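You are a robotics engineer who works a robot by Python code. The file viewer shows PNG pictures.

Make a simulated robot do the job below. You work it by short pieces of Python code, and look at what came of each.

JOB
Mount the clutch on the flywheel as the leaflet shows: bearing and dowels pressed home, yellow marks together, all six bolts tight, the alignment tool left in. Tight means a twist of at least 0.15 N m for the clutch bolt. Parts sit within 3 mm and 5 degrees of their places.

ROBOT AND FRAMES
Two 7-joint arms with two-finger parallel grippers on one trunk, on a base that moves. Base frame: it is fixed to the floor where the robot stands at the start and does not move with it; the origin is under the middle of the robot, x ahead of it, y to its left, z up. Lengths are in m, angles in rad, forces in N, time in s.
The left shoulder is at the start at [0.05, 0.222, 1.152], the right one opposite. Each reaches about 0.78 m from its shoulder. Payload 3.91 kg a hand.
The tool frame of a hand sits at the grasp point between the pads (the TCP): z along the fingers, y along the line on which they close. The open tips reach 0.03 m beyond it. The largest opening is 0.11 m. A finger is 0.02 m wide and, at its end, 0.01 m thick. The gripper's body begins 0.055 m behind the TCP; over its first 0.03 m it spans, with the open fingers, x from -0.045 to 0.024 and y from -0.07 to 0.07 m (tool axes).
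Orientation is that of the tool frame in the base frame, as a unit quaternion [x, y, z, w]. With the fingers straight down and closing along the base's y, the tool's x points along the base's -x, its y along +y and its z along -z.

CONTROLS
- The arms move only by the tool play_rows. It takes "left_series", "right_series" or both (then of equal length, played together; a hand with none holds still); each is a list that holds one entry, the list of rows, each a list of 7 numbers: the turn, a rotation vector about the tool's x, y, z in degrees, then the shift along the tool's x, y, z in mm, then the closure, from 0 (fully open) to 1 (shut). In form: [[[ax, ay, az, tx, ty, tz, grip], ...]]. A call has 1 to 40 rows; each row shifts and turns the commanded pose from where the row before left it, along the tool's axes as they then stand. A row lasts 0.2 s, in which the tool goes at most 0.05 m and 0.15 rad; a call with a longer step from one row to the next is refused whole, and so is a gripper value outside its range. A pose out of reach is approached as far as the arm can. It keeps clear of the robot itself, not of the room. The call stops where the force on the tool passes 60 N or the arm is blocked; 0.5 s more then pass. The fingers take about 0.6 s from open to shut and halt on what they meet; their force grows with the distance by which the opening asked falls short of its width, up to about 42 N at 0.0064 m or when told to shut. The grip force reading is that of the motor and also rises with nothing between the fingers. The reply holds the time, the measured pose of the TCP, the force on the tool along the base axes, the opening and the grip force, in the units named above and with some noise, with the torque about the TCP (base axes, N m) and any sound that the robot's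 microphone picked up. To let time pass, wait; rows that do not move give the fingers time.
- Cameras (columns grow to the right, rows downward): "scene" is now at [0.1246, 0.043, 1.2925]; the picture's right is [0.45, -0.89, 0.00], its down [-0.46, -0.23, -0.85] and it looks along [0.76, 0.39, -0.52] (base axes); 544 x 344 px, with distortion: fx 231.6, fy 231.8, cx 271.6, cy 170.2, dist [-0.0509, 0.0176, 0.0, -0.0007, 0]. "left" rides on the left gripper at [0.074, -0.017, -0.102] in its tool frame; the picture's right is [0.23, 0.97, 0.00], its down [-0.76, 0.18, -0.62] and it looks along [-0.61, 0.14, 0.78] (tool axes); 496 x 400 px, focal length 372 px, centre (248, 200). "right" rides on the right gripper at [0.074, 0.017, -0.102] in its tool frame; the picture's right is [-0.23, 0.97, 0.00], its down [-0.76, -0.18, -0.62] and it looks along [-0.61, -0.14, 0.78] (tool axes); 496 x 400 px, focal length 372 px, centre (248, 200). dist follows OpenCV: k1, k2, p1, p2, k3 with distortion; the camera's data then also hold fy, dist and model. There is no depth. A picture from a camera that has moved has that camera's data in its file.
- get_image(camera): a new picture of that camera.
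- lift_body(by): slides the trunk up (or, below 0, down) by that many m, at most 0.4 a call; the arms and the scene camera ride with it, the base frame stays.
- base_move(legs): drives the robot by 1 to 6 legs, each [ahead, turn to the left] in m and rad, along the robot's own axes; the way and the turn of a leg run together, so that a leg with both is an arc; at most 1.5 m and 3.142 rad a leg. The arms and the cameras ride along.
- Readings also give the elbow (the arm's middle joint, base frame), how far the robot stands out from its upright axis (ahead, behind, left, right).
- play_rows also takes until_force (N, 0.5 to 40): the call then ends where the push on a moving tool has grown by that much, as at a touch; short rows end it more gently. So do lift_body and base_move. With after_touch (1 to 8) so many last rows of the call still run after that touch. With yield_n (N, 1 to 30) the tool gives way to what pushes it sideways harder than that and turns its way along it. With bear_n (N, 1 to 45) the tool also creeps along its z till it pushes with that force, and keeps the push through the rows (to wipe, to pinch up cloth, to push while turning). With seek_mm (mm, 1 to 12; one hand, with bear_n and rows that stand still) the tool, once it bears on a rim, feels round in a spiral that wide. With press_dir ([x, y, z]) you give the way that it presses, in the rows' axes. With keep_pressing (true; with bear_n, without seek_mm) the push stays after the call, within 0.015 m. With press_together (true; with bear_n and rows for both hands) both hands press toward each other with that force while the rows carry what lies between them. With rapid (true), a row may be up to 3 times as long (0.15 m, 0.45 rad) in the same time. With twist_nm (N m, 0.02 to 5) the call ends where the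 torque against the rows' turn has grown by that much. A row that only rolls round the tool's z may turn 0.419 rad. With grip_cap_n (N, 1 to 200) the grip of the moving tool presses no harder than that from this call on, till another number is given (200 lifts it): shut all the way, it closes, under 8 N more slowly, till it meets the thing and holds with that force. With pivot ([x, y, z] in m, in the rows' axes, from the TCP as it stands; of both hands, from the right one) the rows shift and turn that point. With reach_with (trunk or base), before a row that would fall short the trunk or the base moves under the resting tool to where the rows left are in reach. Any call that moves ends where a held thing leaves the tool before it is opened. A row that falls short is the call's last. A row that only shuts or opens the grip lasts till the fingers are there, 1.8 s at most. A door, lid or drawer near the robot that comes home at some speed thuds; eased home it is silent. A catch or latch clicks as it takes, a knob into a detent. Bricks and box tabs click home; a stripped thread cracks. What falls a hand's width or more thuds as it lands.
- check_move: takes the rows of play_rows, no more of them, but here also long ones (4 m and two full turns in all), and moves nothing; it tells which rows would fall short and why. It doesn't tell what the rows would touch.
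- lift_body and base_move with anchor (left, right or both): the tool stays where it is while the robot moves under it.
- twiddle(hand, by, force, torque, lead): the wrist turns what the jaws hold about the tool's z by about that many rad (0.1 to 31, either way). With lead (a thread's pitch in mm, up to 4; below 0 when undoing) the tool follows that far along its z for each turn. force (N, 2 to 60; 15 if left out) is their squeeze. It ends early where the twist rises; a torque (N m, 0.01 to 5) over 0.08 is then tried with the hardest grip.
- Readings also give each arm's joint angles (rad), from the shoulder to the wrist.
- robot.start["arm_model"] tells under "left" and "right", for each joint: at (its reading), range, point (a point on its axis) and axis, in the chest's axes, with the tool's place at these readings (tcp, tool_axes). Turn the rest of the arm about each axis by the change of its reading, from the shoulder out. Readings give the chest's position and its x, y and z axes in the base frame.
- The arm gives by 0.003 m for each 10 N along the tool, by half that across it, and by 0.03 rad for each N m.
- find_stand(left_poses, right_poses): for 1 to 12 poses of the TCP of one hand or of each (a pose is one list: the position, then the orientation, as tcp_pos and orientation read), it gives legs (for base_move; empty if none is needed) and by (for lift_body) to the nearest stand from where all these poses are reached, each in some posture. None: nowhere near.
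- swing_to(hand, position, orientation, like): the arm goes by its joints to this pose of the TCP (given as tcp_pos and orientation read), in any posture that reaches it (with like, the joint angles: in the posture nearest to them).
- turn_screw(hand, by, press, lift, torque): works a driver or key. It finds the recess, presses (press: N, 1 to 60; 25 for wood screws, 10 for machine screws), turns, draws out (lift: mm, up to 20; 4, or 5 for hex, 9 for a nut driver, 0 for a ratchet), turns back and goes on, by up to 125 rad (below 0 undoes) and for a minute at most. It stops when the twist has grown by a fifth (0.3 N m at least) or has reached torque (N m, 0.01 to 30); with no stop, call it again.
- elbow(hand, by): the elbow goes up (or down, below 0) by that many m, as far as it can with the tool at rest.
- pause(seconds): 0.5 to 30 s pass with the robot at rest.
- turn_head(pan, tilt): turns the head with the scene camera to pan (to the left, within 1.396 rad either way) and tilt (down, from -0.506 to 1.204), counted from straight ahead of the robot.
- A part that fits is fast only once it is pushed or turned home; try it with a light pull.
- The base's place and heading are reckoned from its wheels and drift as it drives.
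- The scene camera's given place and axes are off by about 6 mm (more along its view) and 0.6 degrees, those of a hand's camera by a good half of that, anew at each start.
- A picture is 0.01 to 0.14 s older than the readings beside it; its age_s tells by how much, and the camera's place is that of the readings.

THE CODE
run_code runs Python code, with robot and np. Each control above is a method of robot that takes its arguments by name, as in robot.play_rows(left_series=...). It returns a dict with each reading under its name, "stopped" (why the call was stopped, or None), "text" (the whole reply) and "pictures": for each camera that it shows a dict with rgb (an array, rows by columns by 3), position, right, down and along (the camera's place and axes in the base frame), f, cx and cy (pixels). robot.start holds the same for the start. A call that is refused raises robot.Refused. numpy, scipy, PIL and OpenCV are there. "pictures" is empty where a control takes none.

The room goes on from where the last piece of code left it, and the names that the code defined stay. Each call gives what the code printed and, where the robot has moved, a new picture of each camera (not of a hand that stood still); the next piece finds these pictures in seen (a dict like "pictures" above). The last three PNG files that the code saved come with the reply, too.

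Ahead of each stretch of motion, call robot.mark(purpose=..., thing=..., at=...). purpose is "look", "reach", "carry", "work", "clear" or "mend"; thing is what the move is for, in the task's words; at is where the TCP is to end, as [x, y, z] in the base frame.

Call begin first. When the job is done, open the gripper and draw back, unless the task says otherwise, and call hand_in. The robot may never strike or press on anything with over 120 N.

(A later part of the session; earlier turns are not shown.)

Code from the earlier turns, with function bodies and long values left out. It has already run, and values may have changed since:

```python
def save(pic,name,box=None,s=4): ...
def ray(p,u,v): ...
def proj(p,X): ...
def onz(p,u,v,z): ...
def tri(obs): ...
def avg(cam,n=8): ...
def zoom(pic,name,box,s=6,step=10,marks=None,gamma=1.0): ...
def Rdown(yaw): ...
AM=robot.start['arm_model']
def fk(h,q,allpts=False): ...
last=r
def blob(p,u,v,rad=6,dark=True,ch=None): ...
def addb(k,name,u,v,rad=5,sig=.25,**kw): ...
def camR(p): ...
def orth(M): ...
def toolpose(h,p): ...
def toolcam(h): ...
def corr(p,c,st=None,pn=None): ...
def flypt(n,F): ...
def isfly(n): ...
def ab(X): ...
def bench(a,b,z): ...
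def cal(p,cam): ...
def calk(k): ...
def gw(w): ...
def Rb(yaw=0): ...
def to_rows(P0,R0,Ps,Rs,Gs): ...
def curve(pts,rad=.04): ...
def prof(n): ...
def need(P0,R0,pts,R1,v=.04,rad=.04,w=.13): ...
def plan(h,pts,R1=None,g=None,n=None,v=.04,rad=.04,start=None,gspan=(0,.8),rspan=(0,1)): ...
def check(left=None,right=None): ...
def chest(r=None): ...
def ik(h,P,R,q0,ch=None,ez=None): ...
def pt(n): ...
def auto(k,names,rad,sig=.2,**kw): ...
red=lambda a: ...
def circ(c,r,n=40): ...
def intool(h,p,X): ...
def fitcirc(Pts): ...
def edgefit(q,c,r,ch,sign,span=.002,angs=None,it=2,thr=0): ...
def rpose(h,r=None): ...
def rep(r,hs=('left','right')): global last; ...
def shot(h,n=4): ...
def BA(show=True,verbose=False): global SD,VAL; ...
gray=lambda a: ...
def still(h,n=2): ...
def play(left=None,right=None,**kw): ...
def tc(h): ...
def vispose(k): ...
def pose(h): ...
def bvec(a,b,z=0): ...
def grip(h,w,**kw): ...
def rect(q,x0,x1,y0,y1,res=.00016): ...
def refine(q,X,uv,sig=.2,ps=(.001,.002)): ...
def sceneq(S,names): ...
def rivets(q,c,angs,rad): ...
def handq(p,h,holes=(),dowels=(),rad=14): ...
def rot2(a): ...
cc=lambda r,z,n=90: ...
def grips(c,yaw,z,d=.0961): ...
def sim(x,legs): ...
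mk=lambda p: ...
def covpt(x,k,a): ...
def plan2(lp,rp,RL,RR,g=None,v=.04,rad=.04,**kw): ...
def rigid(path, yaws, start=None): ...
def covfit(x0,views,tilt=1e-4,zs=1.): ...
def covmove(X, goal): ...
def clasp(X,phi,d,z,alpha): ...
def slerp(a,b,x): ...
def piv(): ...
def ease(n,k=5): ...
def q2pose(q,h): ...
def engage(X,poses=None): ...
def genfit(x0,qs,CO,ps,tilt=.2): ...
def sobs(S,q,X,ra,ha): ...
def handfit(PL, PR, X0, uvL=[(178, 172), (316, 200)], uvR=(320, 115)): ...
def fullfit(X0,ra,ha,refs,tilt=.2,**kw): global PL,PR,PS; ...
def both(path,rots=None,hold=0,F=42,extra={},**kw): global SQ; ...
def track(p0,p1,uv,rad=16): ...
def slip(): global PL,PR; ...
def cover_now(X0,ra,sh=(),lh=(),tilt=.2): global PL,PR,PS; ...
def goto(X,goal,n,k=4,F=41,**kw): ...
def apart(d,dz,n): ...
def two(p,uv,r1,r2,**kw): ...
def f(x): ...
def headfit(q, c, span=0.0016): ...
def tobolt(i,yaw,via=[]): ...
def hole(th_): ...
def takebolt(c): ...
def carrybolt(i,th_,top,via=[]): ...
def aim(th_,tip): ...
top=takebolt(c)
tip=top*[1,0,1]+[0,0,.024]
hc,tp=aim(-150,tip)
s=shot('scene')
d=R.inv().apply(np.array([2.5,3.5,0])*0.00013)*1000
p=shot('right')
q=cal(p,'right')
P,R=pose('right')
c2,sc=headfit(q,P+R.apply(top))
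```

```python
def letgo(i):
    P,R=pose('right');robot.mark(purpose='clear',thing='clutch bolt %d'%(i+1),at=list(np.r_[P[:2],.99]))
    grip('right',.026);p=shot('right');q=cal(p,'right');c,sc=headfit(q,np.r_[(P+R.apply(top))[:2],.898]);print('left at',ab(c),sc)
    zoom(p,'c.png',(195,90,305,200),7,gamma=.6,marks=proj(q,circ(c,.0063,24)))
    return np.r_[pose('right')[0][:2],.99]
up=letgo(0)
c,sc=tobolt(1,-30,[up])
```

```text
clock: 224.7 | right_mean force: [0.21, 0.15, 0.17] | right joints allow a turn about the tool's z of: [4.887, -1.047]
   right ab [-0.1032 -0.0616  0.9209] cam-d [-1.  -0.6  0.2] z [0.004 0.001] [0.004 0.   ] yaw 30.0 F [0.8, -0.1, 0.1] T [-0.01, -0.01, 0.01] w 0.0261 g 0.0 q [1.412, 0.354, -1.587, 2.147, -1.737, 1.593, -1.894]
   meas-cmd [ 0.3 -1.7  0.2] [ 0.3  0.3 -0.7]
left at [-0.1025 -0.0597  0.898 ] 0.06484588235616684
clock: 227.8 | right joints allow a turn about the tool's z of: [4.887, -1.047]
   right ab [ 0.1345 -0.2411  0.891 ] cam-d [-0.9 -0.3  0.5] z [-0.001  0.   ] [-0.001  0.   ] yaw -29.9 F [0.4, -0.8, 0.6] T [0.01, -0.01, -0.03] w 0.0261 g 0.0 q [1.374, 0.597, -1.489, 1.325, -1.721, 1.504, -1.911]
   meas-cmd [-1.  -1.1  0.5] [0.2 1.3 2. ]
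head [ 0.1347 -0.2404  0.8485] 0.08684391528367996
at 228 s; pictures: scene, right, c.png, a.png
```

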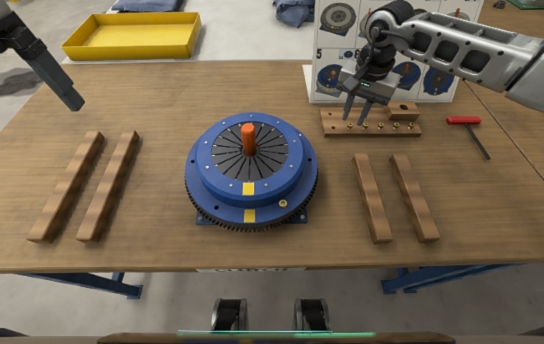

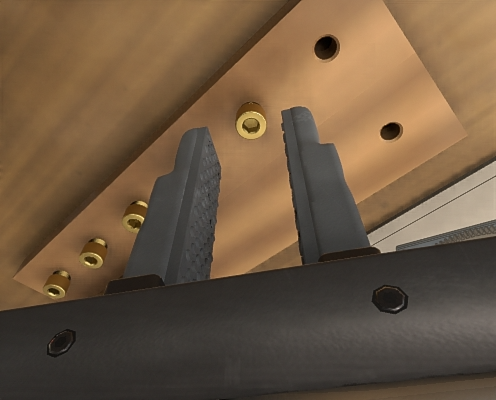

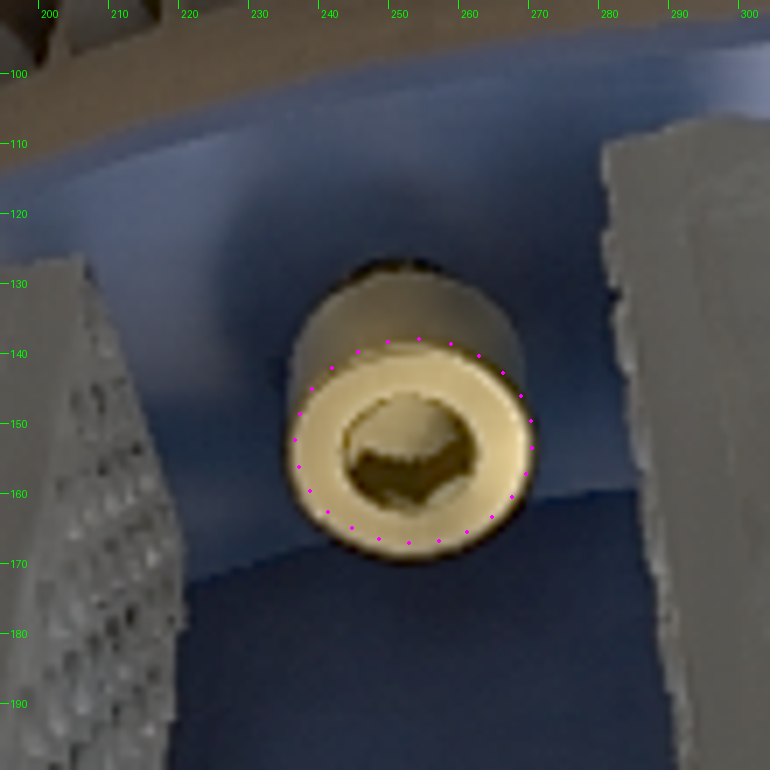

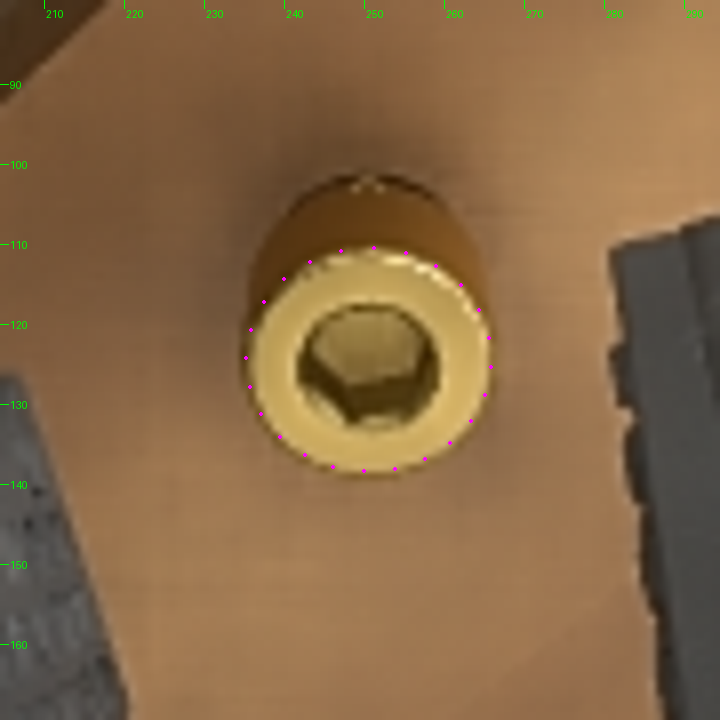

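```python
q0=np.array(last['right_joint angles'])
print(np.array(AM['right']['range']))
for th_ in (150,90,30,-30,-90):
    for z in (.995,.92):
        H_=hole(th_);q_,e,el=ik('right',np.r_[H_[:2],z],Rb(th_-180),q0);q0=q_;print(th_,z,q_.round(2),round(e,4))
top=takebolt(c)
hc,tp=carrybolt(1,150,top,[bench(-.08,-.05,.995)])
```

```text
[[-1.1519  2.9671]
 [-0.4014  2.5656]
 [-2.5656  2.5656]
 [ 0.0349  2.5133]
 [-2.8623  2.8623]
 [-2.0071  2.0071]
 [-3.002   3.002 ]]
150 0.995 [ 1.67 -0.05 -1.55  1.78 -1.47  1.56 -0.8 ] 0.0
150 0.92 [ 1.46 -0.06 -1.63  1.77 -1.69  1.55 -0.8 ] 0.0
90 0.995 [ 1.66 -0.26 -1.57  1.17 -1.48  1.59 -0.15] 0.0
90 0.92 [ 1.48 -0.27 -1.62  1.17 -1.64  1.51 -0.15] 0.0
30 0.995 [ 1.59 -0.2  -1.46  0.87 -1.63  1.66  0.54] 0.0
30 0.92 [ 1.44 -0.21 -1.5   0.87 -1.73  1.56  0.53] 0.0
-30 0.995 [ 1.52  0.19 -1.39  1.3  -1.66  1.72  1.6 ] 0.0
-30 0.92 [ 1.47  0.2  -1.56  1.3  -1.67  1.53  1.6 ] 0.0
-90 0.995 [ 2.04  0.45 -2.01  1.9  -1.22  1.24  2.85] 0.0
-90 0.92 [ 2.01  0.34 -2.24  1.89 -1.28  0.99  2.87] 0.0
clock: 228.9 | right joints allow a turn about the tool's z of: [4.887, -1.047]
   right ab [ 0.1331 -0.2363  0.8707] cam-d [-0.5  0.   0.3] z [-0.002  0.001] [-0.001  0.001] yaw -29.8 F [0.5, 0.2, 0.5] T [-0.01, 0.0, -0.02] w 0.0261 g 0.0 q [1.34, 0.585, -1.501, 1.312, -1.74, 1.466, -1.909]
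   meas-cmd [-0.8  2.   0.7] [0.7 1.5 2.8]
clock: 229.5 | right_mean force: [-0.1, 0.19, 0.06] | right joints allow a turn about the tool's z of: [4.887, -1.047]
   right ab [ 0.1331 -0.2363  0.8705] cam-d [-0.5  0.   0.3] z [-0.002  0.001] [-0.001  0.001] yaw -29.8 F [0.4, -0.5, -0.4] T [0.0, 0.01, 0.0] w 0.0121 g 41.7 q [1.34, 0.585, -1.501, 1.311, -1.74, 1.466, -1.909]
   meas-cmd [-0.8  2.   0.5] [0.6 1.5 2.8]
in hand [-0.0024  0.      0.022 ] 0.07208257913589478
clock: 233.9 | right joints allow a turn about the tool's z of: [3.84, -2.094]
   right ab [-0.1008  0.0599  0.9442] cam-d [-0.7  0.2 -0.5] z [-0.001 -0.005] [-0.001 -0.005] yaw -30.3 F [0.6, 0.8, 0.4] T [0.01, 0.02, -0.03] w 0.0121 g 42.4 q [1.485, -0.065, -1.562, 1.77, -1.649, 1.606, -0.801]
   meas-cmd [ 0.8  1.7 -1.3] [-3.9  2.1 -1.6]
hole seen [-0.102   0.0575  0.8846] model [-0.101   0.0583  0.8846] r 0.0044 sd 0.00028 tip [-0.0988  0.0585  0.8982]
at 234 s; pictures: scene, right, a.png, b.png
```

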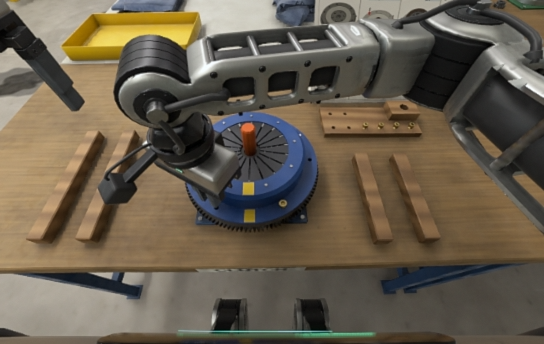

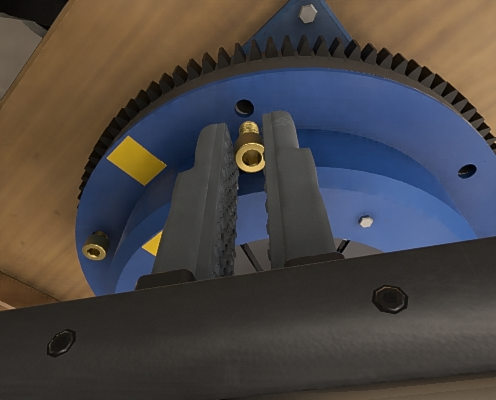

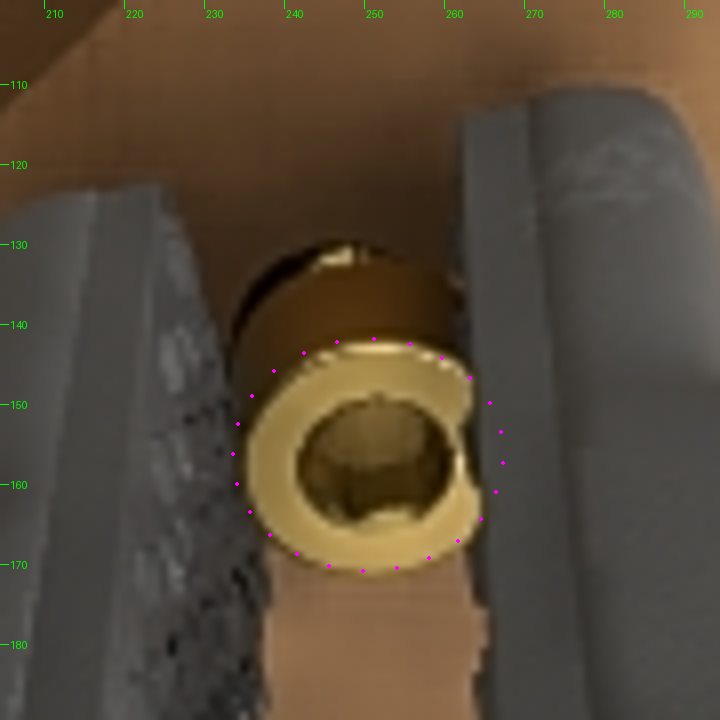

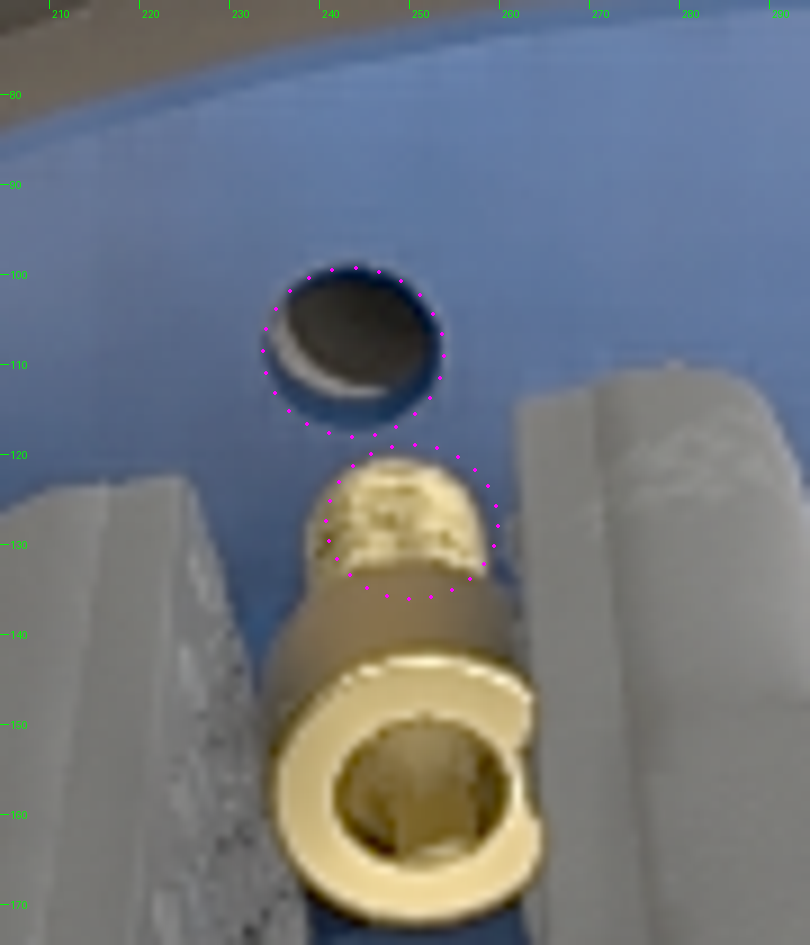

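```python
def near(th_,hc,tip):
    P,R=pose('right');tp=P+R.apply(tip);T=P+hc-tp+[0,0,.0015]
    play(right=plan('right',[T],None,v=.006));return aim(th_,tip)
def sink(hc,tp,extra=np.zeros(3)):
    P,R=pose('right');d=R.inv().apply((hc-tp)*[1,1,0])*1000+extra;print('corr',d)
    r=play(right=[[0,0,0,d[0],d[1],.5,1]]+[[0,0,0,0,0,1.8,1]]*9,until_force=5)
    P,R=pose('right');print('head top z',(P+R.apply(top))[2]);return (P+R.apply(top))[2]
tip=top*[1,0,1]+[0,-.0008,.024]
hc,tp=near(150,hc,tip)
```

```text
clock: 235.1 | right joints allow a turn about the tool's z of: [3.84, -2.094]
   right ab [-0.1037  0.0585  0.9332] cam-d [-0.8 -0.5  0.5] z [ 0.    -0.006] [ 0.001 -0.007] yaw -30.3 F [0.0, 0.1, -0.1] T [0.0, 0.02, 0.01] w 0.0121 g 42.0 q [1.468, -0.061, -1.585, 1.782, -1.67, 1.59, -0.791]
   meas-cmd [ 0.6  0.5 -0.3] [-5.1  1.4 -1.7]
hole seen [-0.1017  0.0576  0.8846] model [-0.101   0.0583  0.8846] r 0.0045 sd 0.00011 tip [-0.1022  0.0563  0.8871]
at 235 s; pictures: scene, right, b.png
```

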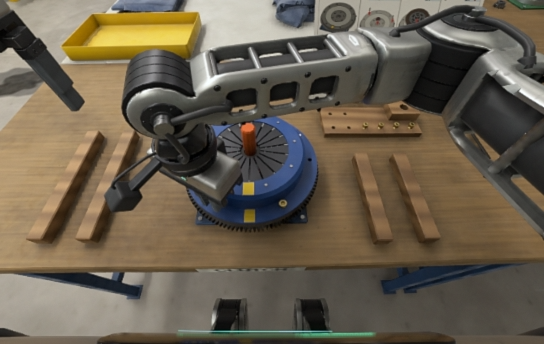

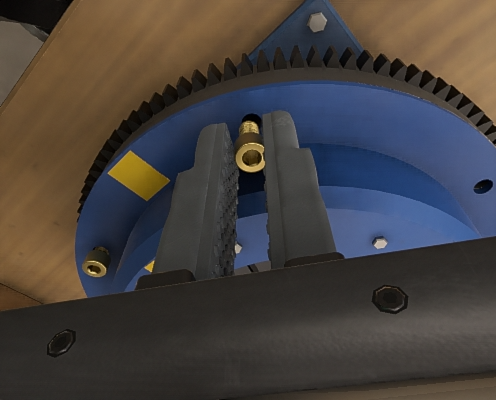

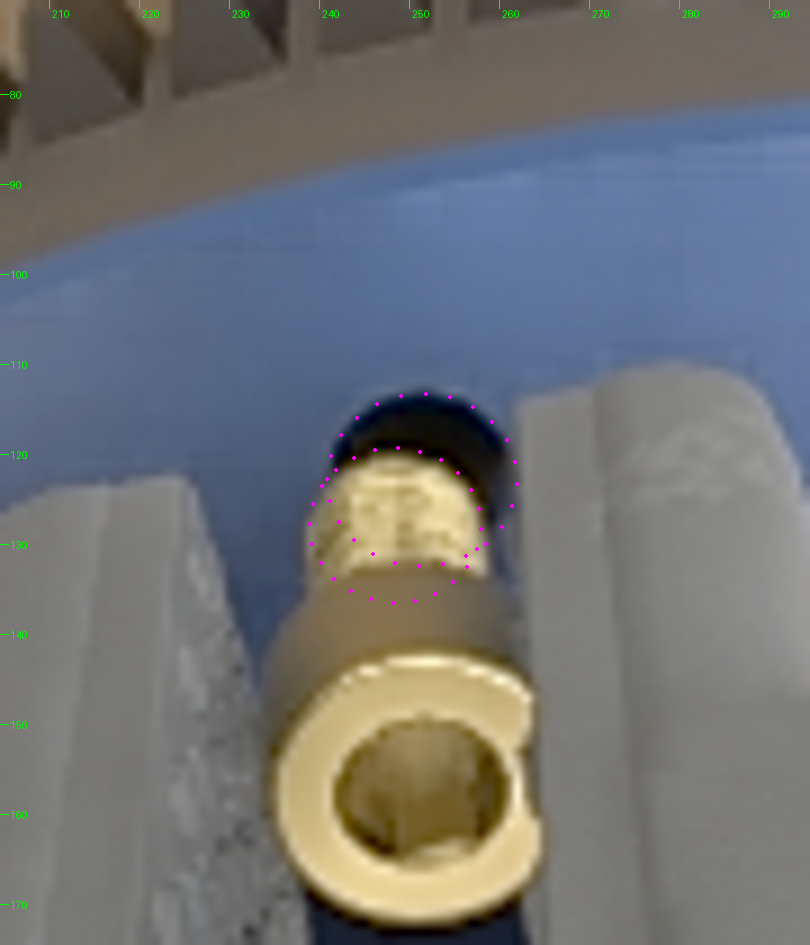

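```python
z=sink(hc,tp)
p=shot('right');zoom(p,'c.png',(195,90,305,200),7,gamma=.6)
```

```text
corr [ 0.2404  1.3483 -0.0077]
clock: 237.7 | right joints allow a turn about the tool's z of: [3.84, -2.094] | stopped in row 10 (right hand): the force on the tool changed by as much as was asked; the commanded pose now lies on the row's line, as far along as the tool got
   right ab [-0.1039  0.0589  0.9195] cam-d [-0.  -0.2  0.5] z [ 0.002 -0.006] [ 0.002 -0.006] yaw -30.3 F [-0.2, -4.1, 0.6] T [-0.01, 0.0, 0.0] w 0.012 g 42.0 q [1.447, -0.065, -1.614, 1.768, -1.696, 1.567, -0.794]
head top z 0.897432427838086
at 238 s; pictures: scene, right, c.png
```

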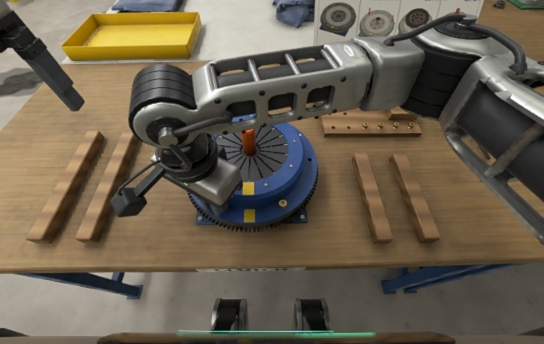

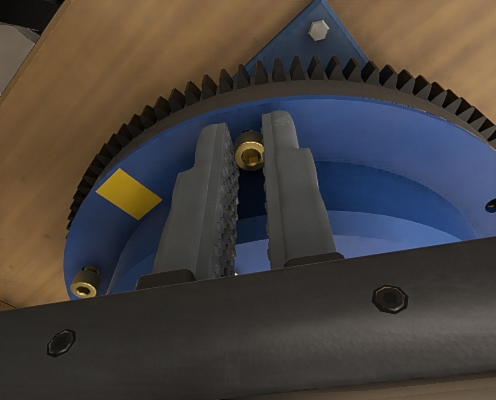

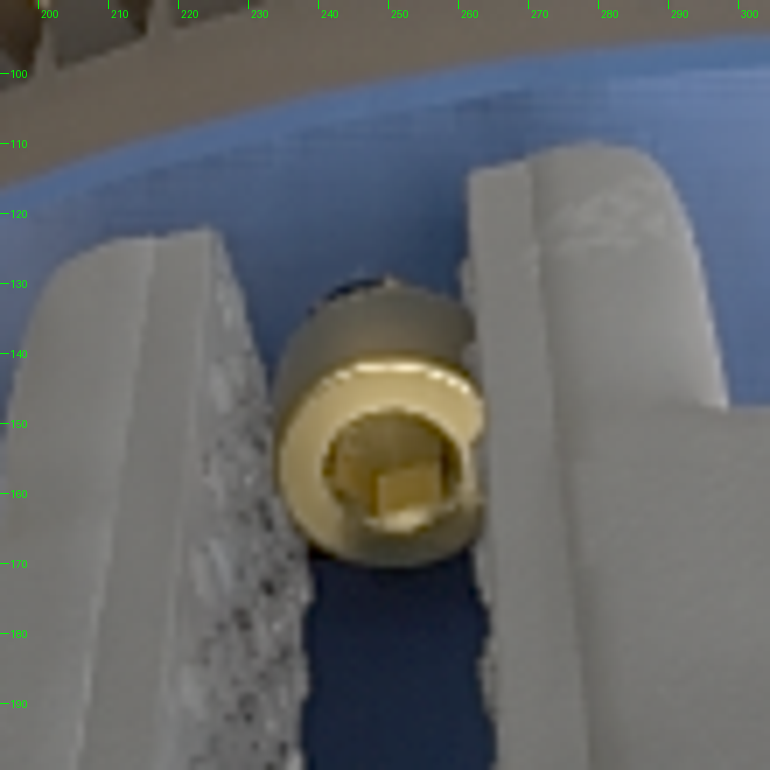

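```python
up=letgo(1)
c,sc=tobolt(2,-90,[up,bench(-.075,-.05,.995)])
```

```text
clock: 238.3 | right_mean force: [0.04, -0.92, 0.69] | right joints allow a turn about the tool's z of: [3.84, -2.094]
   right ab [-0.1033  0.0607  0.9196] cam-d [-0.7  0.2  0.1] z [ 0.002 -0.007] [ 0.001 -0.007] yaw -30.3 F [-0.1, -0.1, -0.2] T [-0.01, -0.01, -0.01] w 0.0264 g 0.1 q [1.447, -0.068, -1.614, 1.766, -1.696, 1.567, -0.794]
   meas-cmd [0.6 1.7 0.2] [-0.5  0.2  0.6]
left at [-0.1022  0.0591  0.898 ] 0.0810706689953804
clock: 241.9 | right joints allow a turn about the tool's z of: [4.014, -1.92]
   right ab [ 0.1343 -0.2778  0.8897] cam-d [-0.   0.3  0.7] z [-0.  0.] [-0.001  0.   ] yaw -89.6 F [0.1, -0.7, 0.9] T [-0.04, -0.04, 0.02] w 0.0264 g 0.1 q [1.374, 0.674, -1.492, 1.326, -1.709, 1.491, -0.942]
   meas-cmd [-1.2  2.2 -0.8] [0.1 0.4 6.4]
head [ 0.135  -0.2798  0.8485] 0.08468540757894516
at 242 s; pictures: scene, right, c.png, a.png
```

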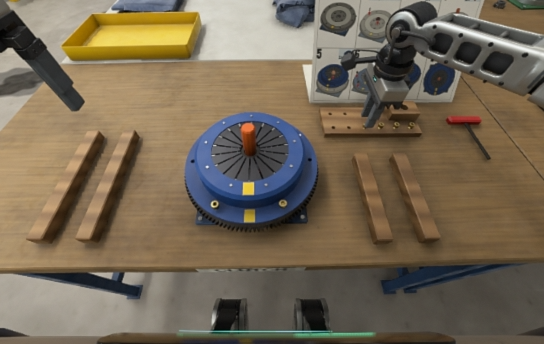

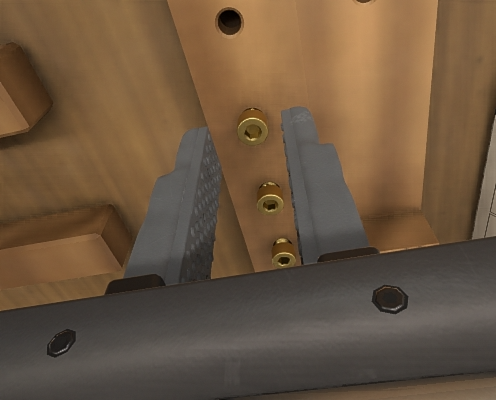

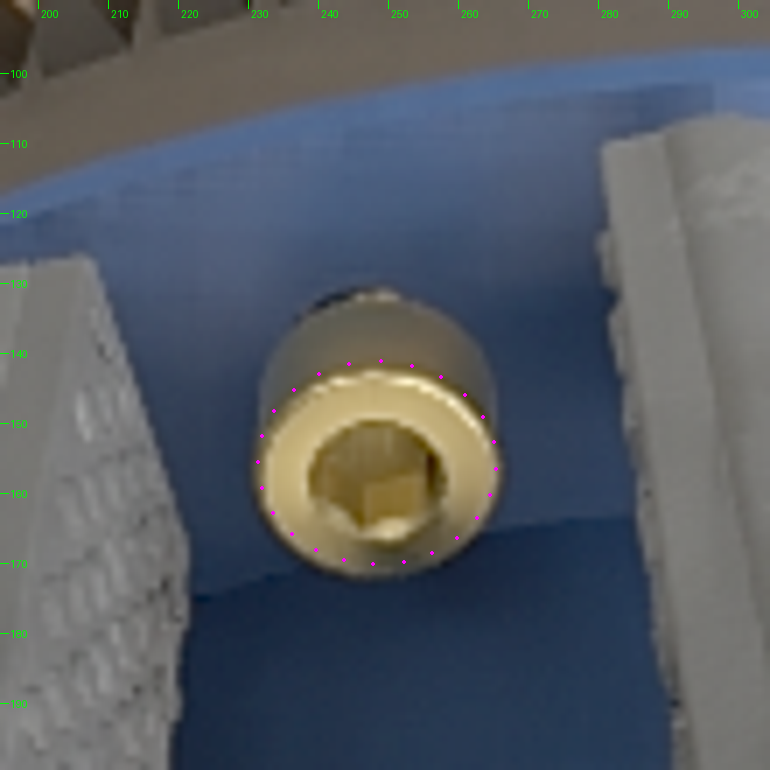

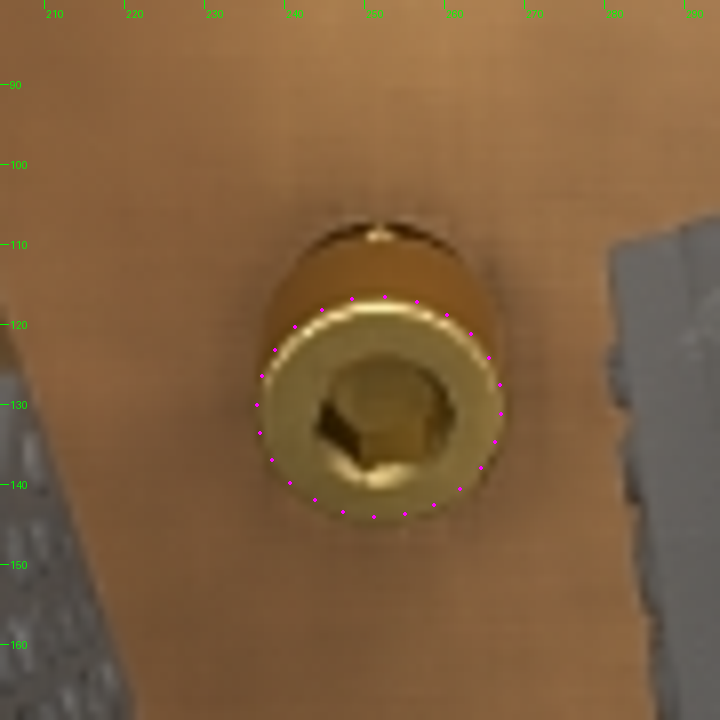

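```python
top=takebolt(c)
hc,tp=carrybolt(2,90,top,[bench(.085,.01,.995)])
```

```text
clock: 243.1 | right joints allow a turn about the tool's z of: [4.014, -1.92]
   right ab [ 0.1359 -0.2797  0.8707] cam-d [-0.4 -0.4 -0.1] z [ 0.    -0.001] [ 0.001 -0.002] yaw -89.6 F [-0.1, 0.5, 0.4] T [0.01, -0.01, 0.02] w 0.0264 g 0.0 q [1.342, 0.667, -1.503, 1.302, -1.726, 1.452, -0.956]
   meas-cmd [-0.3  0.2 -0.5] [-0.9 -0.4  6.4]
clock: 243.7 | right_mean force: [-0.18, -0.18, -0.08] | right joints allow a turn about the tool's z of: [4.014, -1.92]
   right ab [ 0.1359 -0.2798  0.8706] cam-d [-0.4 -0.4 -0.1] z [ 0.    -0.001] [ 0.001 -0.002] yaw -89.6 F [-0.7, -0.1, -0.3] T [-0.01, -0.01, 0.0] w 0.0121 g 42.4 q [1.342, 0.667, -1.503, 1.302, -1.726, 1.452, -0.956]
   meas-cmd [-0.4  0.1 -0.6] [-1.  -0.4  6.4]
in hand [ 0.0005 -0.0002  0.0221] 0.06916449964046478
clock: 248.3 | right joints allow a turn about the tool's z of: [3.142, -2.793]
   right ab [0.0013 0.1174 0.9479] cam-d [-1.  -0.3 -0.1] z [-0.003  0.007] [-0.003  0.006] yaw -90.2 F [0.7, -0.6, 0.1] T [0.0, -0.01, -0.01] w 0.0121 g 41.9 q [1.503, -0.264, -1.541, 1.171, -1.649, 1.583, -0.152]
   meas-cmd [-1.7  0.6  0.1] [5.7 2.2 2.9]
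hole seen [-0.001   0.1159  0.8846] model [-0.      0.1167  0.8846] r 0.0043 sd 0.00022 tip [0.0012 0.1183 0.9017]
at 248 s; pictures: scene, right, a.png, b.png
```

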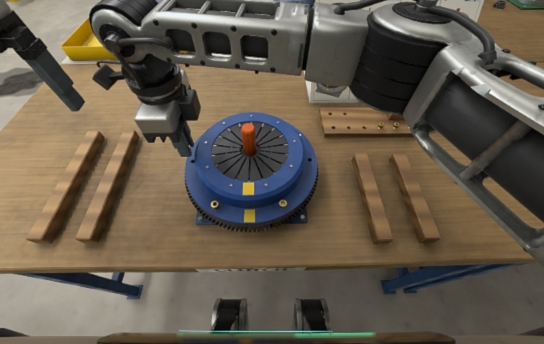

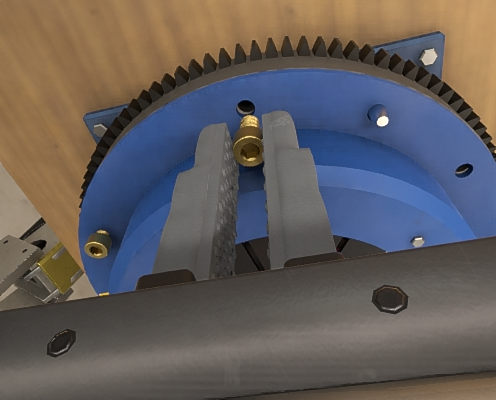

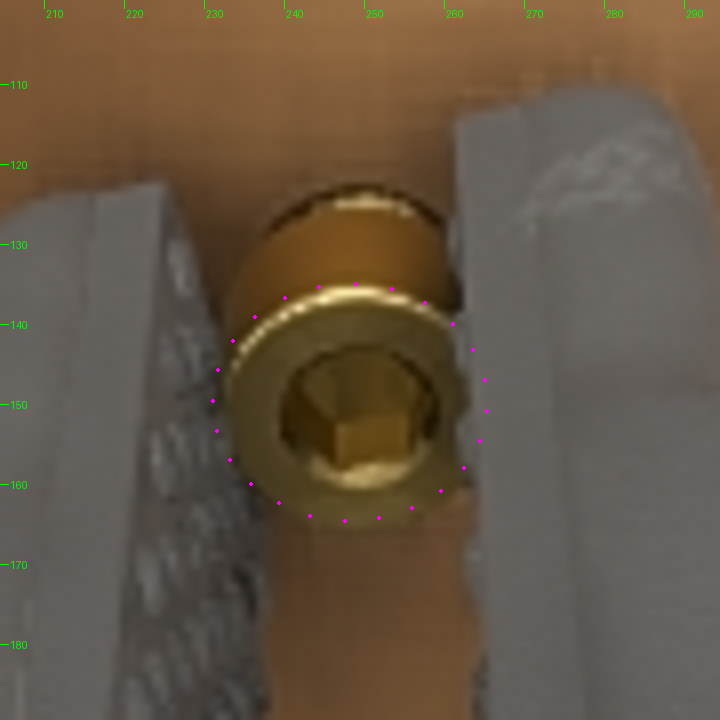

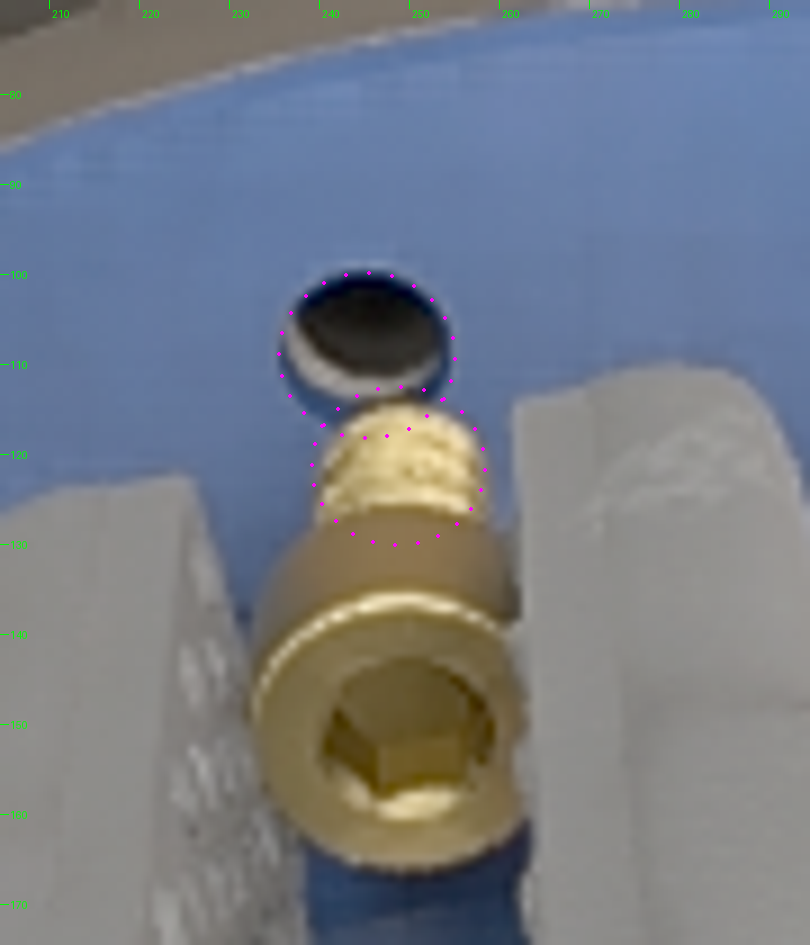

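```python
tip=top*[1,0,1]+[-.0003,.0001,.024]
hc,tp=near(90,hc,tip)
assert np.linalg.norm((hc-tp)[:2])<.003 and np.linalg.norm((hc-hole(90))[:2])<.003
z=sink(hc,tp)
p=shot('right');zoom(p,'c.png',(195,90,305,200),7,gamma=.6)
```

```text
clock: 249.5 | right joints allow a turn about the tool's z of: [3.142, -2.793]
   right ab [0.0002 0.1152 0.9301] cam-d [-0.1 -0.3  0. ] z [-0.002  0.006] [0.    0.007] yaw -90.1 F [-0.5, -0.2, -0.3] T [-0.01, 0.04, -0.02] w 0.0121 g 42.3 q [1.473, -0.255, -1.567, 1.183, -1.669, 1.555, -0.147]
   meas-cmd [-0.4  0.5 -2.1] [5.1 1.3 3.9]
hole seen [-0.0007  0.1167  0.8846] model [-0.      0.1167  0.8846] r 0.0043 sd 0.00019 tip [0.0003 0.1157 0.884 ]
corr [ 0.9616 -1.0086  0.0061]
clock: 252.2 | right joints allow a turn about the tool's z of: [3.142, -2.793] | stopped in row 10 (right hand): the force on the tool changed by as much as was asked; the commanded pose now lies on the row's line, as far along as the tool got
   right ab [0.0002 0.1161 0.9196] cam-d [-1.4 -0.5 -0.2] z [0.    0.007] [0.001 0.007] yaw -90.1 F [-0.2, -0.8, 0.1] T [0.02, -0.09, 0.04] w 0.012 g 42.2 q [1.456, -0.258, -1.585, 1.176, -1.681, 1.536, -0.148]
head top z 0.8975035033383334
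at 252 s; pictures: scene, right, b.png, c.png
```

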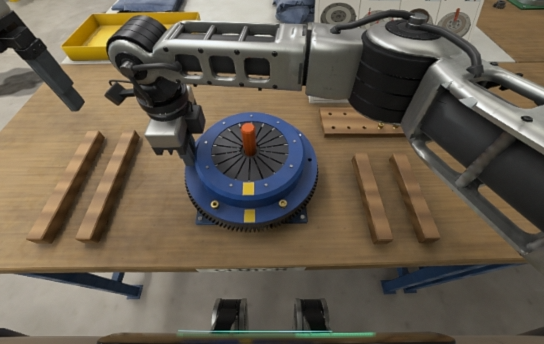

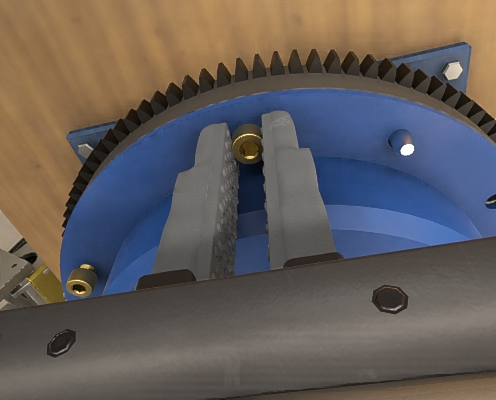

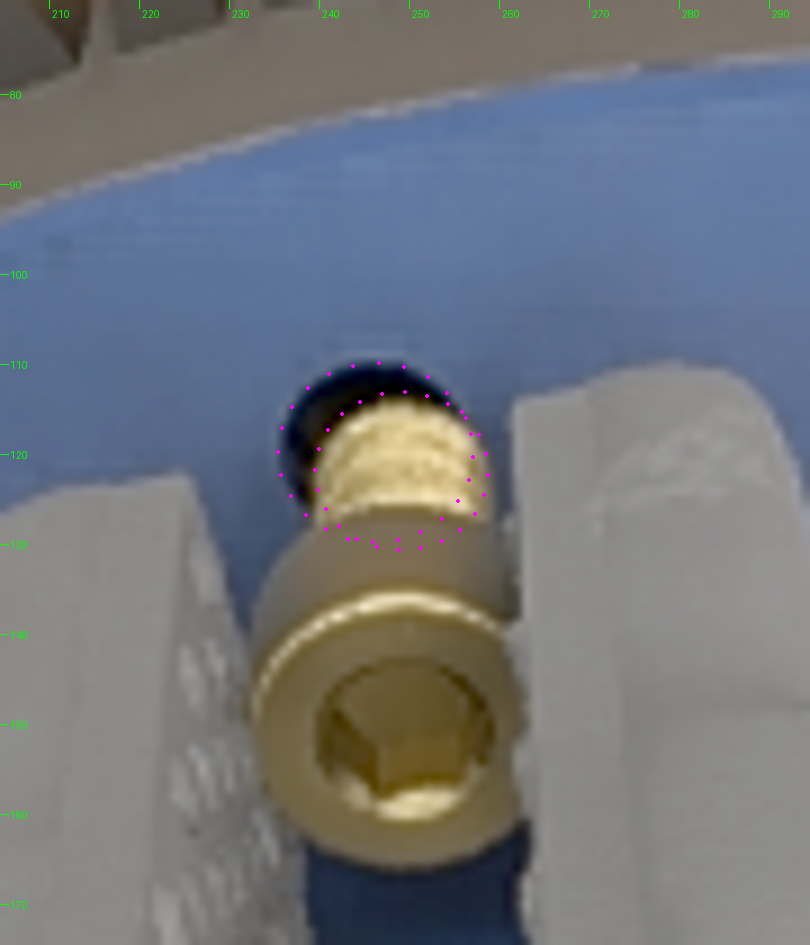

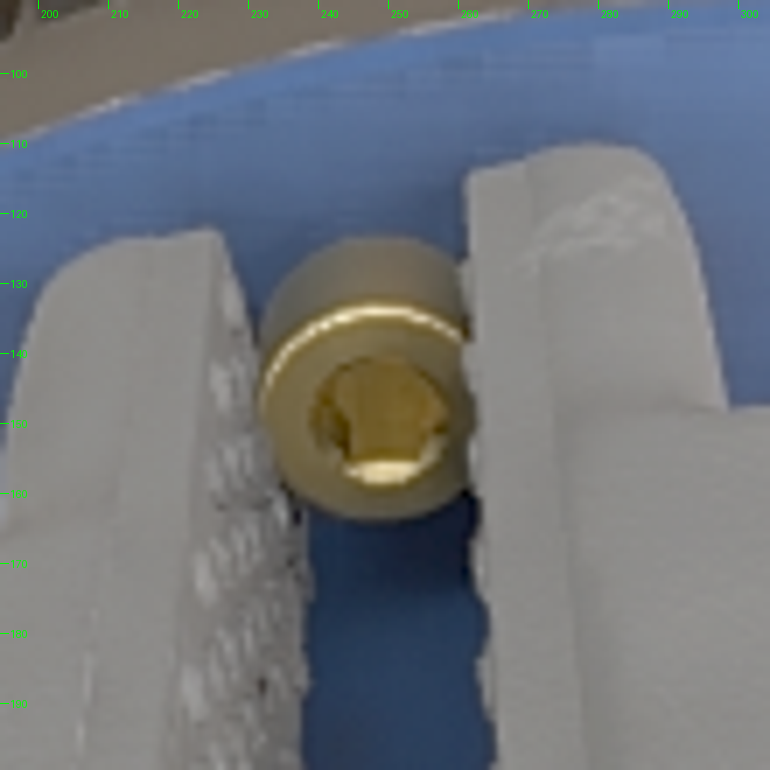

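```python
up=letgo(2)
c,sc=tobolt(3,-150,[up,bench(.085,.01,.995)])
s=shot('scene');zoom(s,'b.png',(290,0,500,170),5)
```

```text
clock: 252.8 | right_mean force: [-0.05, -0.09, 0.03] | right joints allow a turn about the tool's z of: [3.142, -2.793]
   right ab [0.0001 0.1162 0.9196] cam-d [-1.4 -0.6 -0.2] z [0.002 0.008] [0.001 0.007] yaw -90.1 F [0.3, -0.6, -0.9] T [-0.02, 0.0, 0.01] w 0.026 g 0.0 q [1.456, -0.258, -1.585, 1.178, -1.682, 1.536, -0.148]
   meas-cmd [-0.1  0.1 -0. ] [ 0.9 -1.1  0.1]
left at [0.0005 0.1183 0.898 ] 0.0800597071647644
clock: 256.7 | right joints allow a turn about the tool's z of: [2.967, -2.967]
   right ab [ 0.1321 -0.3234  0.8899] cam-d [ 0.4 -0.9  0.1] z [-0.003 -0.008] [-0.004 -0.009] yaw -150.2 F [-0.1, 0.1, 0.2] T [-0.03, 0.02, -0.03] w 0.026 g 0.2 q [1.384, 0.757, -1.508, 1.312, -1.689, 1.48, 0.017]
   meas-cmd [-3.4 -3.4 -0.6] [-8.5  3.5 -3.5]
head [ 0.1363 -0.3203  0.8485] 0.08496672660112381
at 257 s; pictures: scene, right, c.png, a.png, b.png
```

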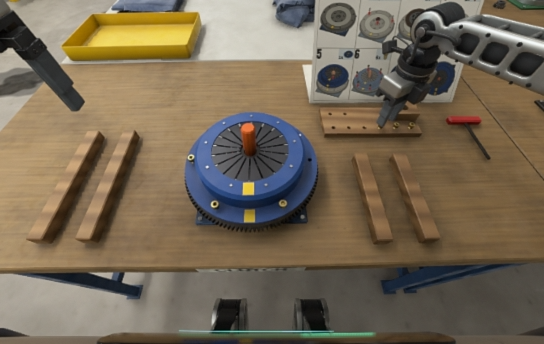

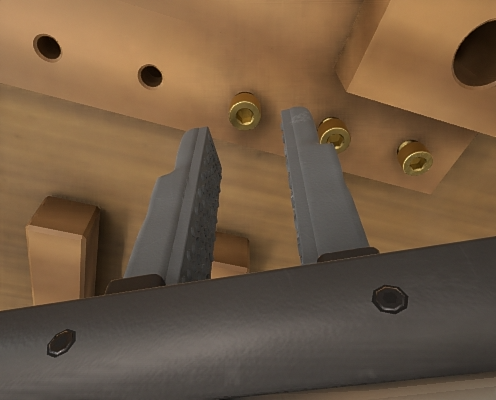

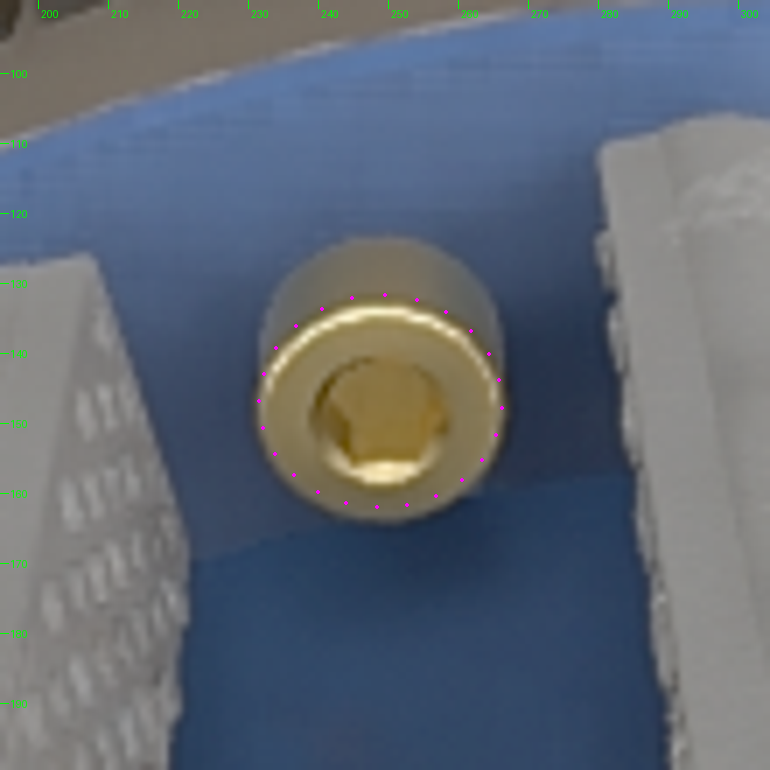

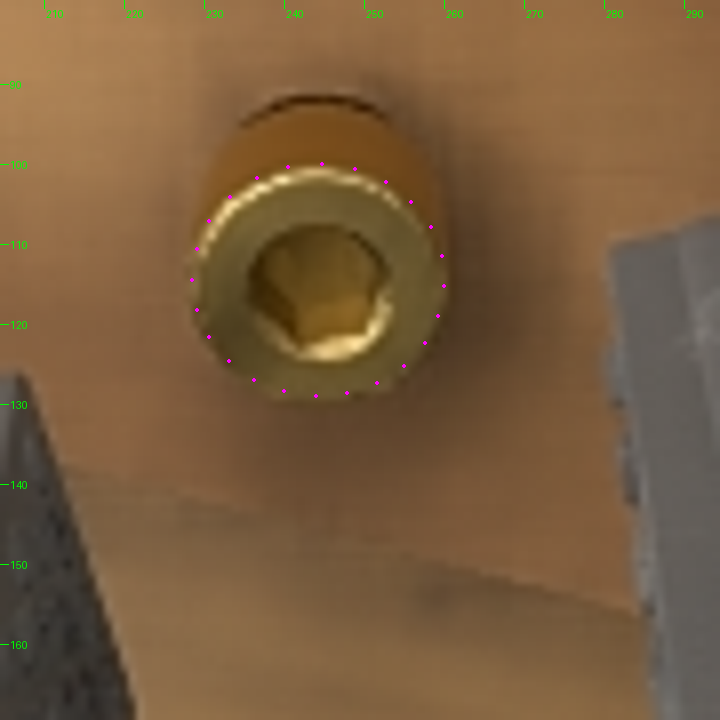

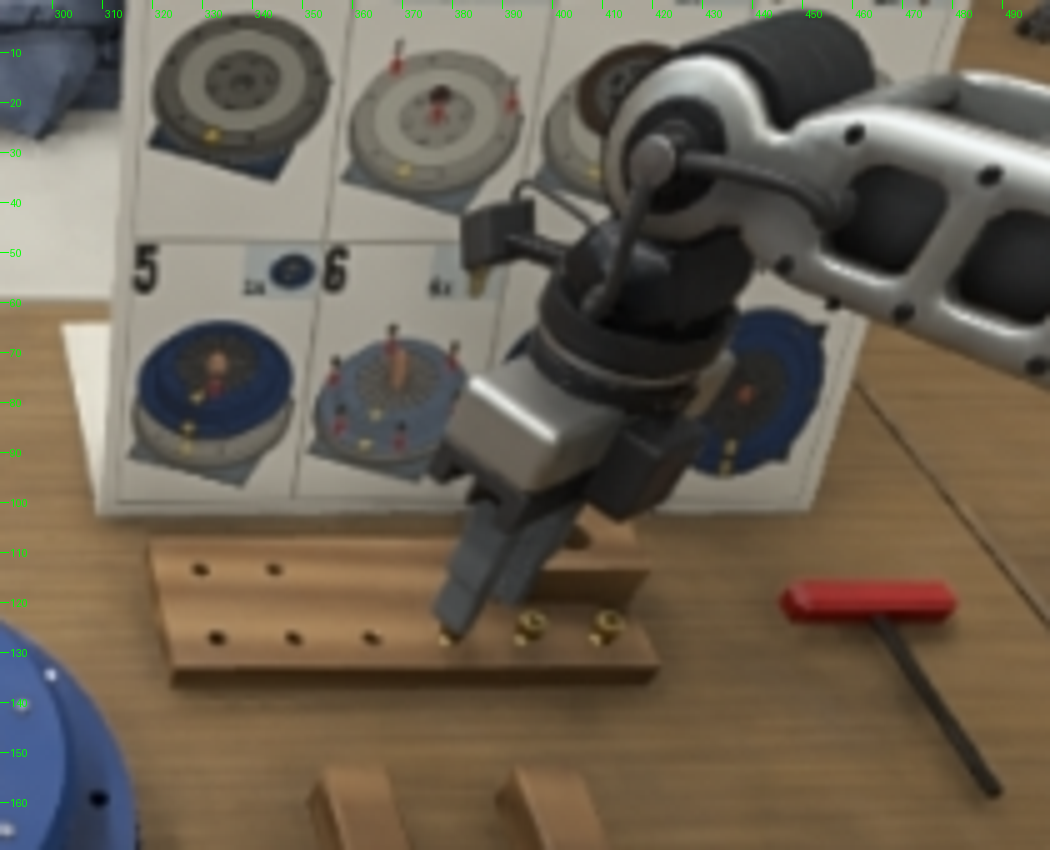

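```python
top=takebolt(c)
hc,tp=carrybolt(3,30,top,[])
```

```text
clock: 257.8 | right joints allow a turn about the tool's z of: [2.967, -2.967]
   right ab [ 0.1395 -0.3184  0.8725] cam-d [-0.7 -0.3  0.4] z [-0.004 -0.008] [-0.002 -0.008] yaw -150.2 F [-0.2, -0.4, -0.2] T [0.02, 0.01, 0.01] w 0.026 g 0.0 q [1.356, 0.717, -1.517, 1.255, -1.702, 1.445, 0.003]
   meas-cmd [-2.1 -2.5  1.4] [-8.2  3.7 -3.9]
clock: 258.4 | right_mean force: [0.07, -0.01, 0.09] | right joints allow a turn about the tool's z of: [2.967, -2.967]
   right ab [ 0.1395 -0.3186  0.8723] cam-d [-0.7 -0.3  0.5] z [-0.004 -0.008] [-0.002 -0.008] yaw -150.2 F [-0.4, 0.6, 0.4] T [0.01, 0.0, 0.03] w 0.0123 g 42.2 q [1.354, 0.717, -1.517, 1.255, -1.702, 1.445, 0.003]
   meas-cmd [-2.1 -2.8  1.1] [-8.2  3.6 -3.9]
in hand [-0.0036 -0.      0.0238] 0.06605234742164612
clock: 262.8 | right joints allow a turn about the tool's z of: [2.443, -3.491]
   right ab [0.1057 0.0596 0.9493] cam-d [-0.4 -0.8  0.9] z [-0.     0.008] [0.001 0.008] yaw -149.7 F [0.4, 0.3, 0.5] T [-0.01, 0.01, -0.02] w 0.0123 g 42.4 q [1.51, -0.215, -1.506, 0.845, -1.667, 1.58, 0.51]
   meas-cmd [ 1.4 -2.6 -0.4] [-0.3  3.8  0.7]
hole seen [0.1007 0.0571 0.8846] model [0.101  0.0583 0.8846] r 0.0043 sd 0.00015 tip [0.1027 0.0581 0.9015]
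at 263 s; pictures: scene, right, a.png, b.png
```

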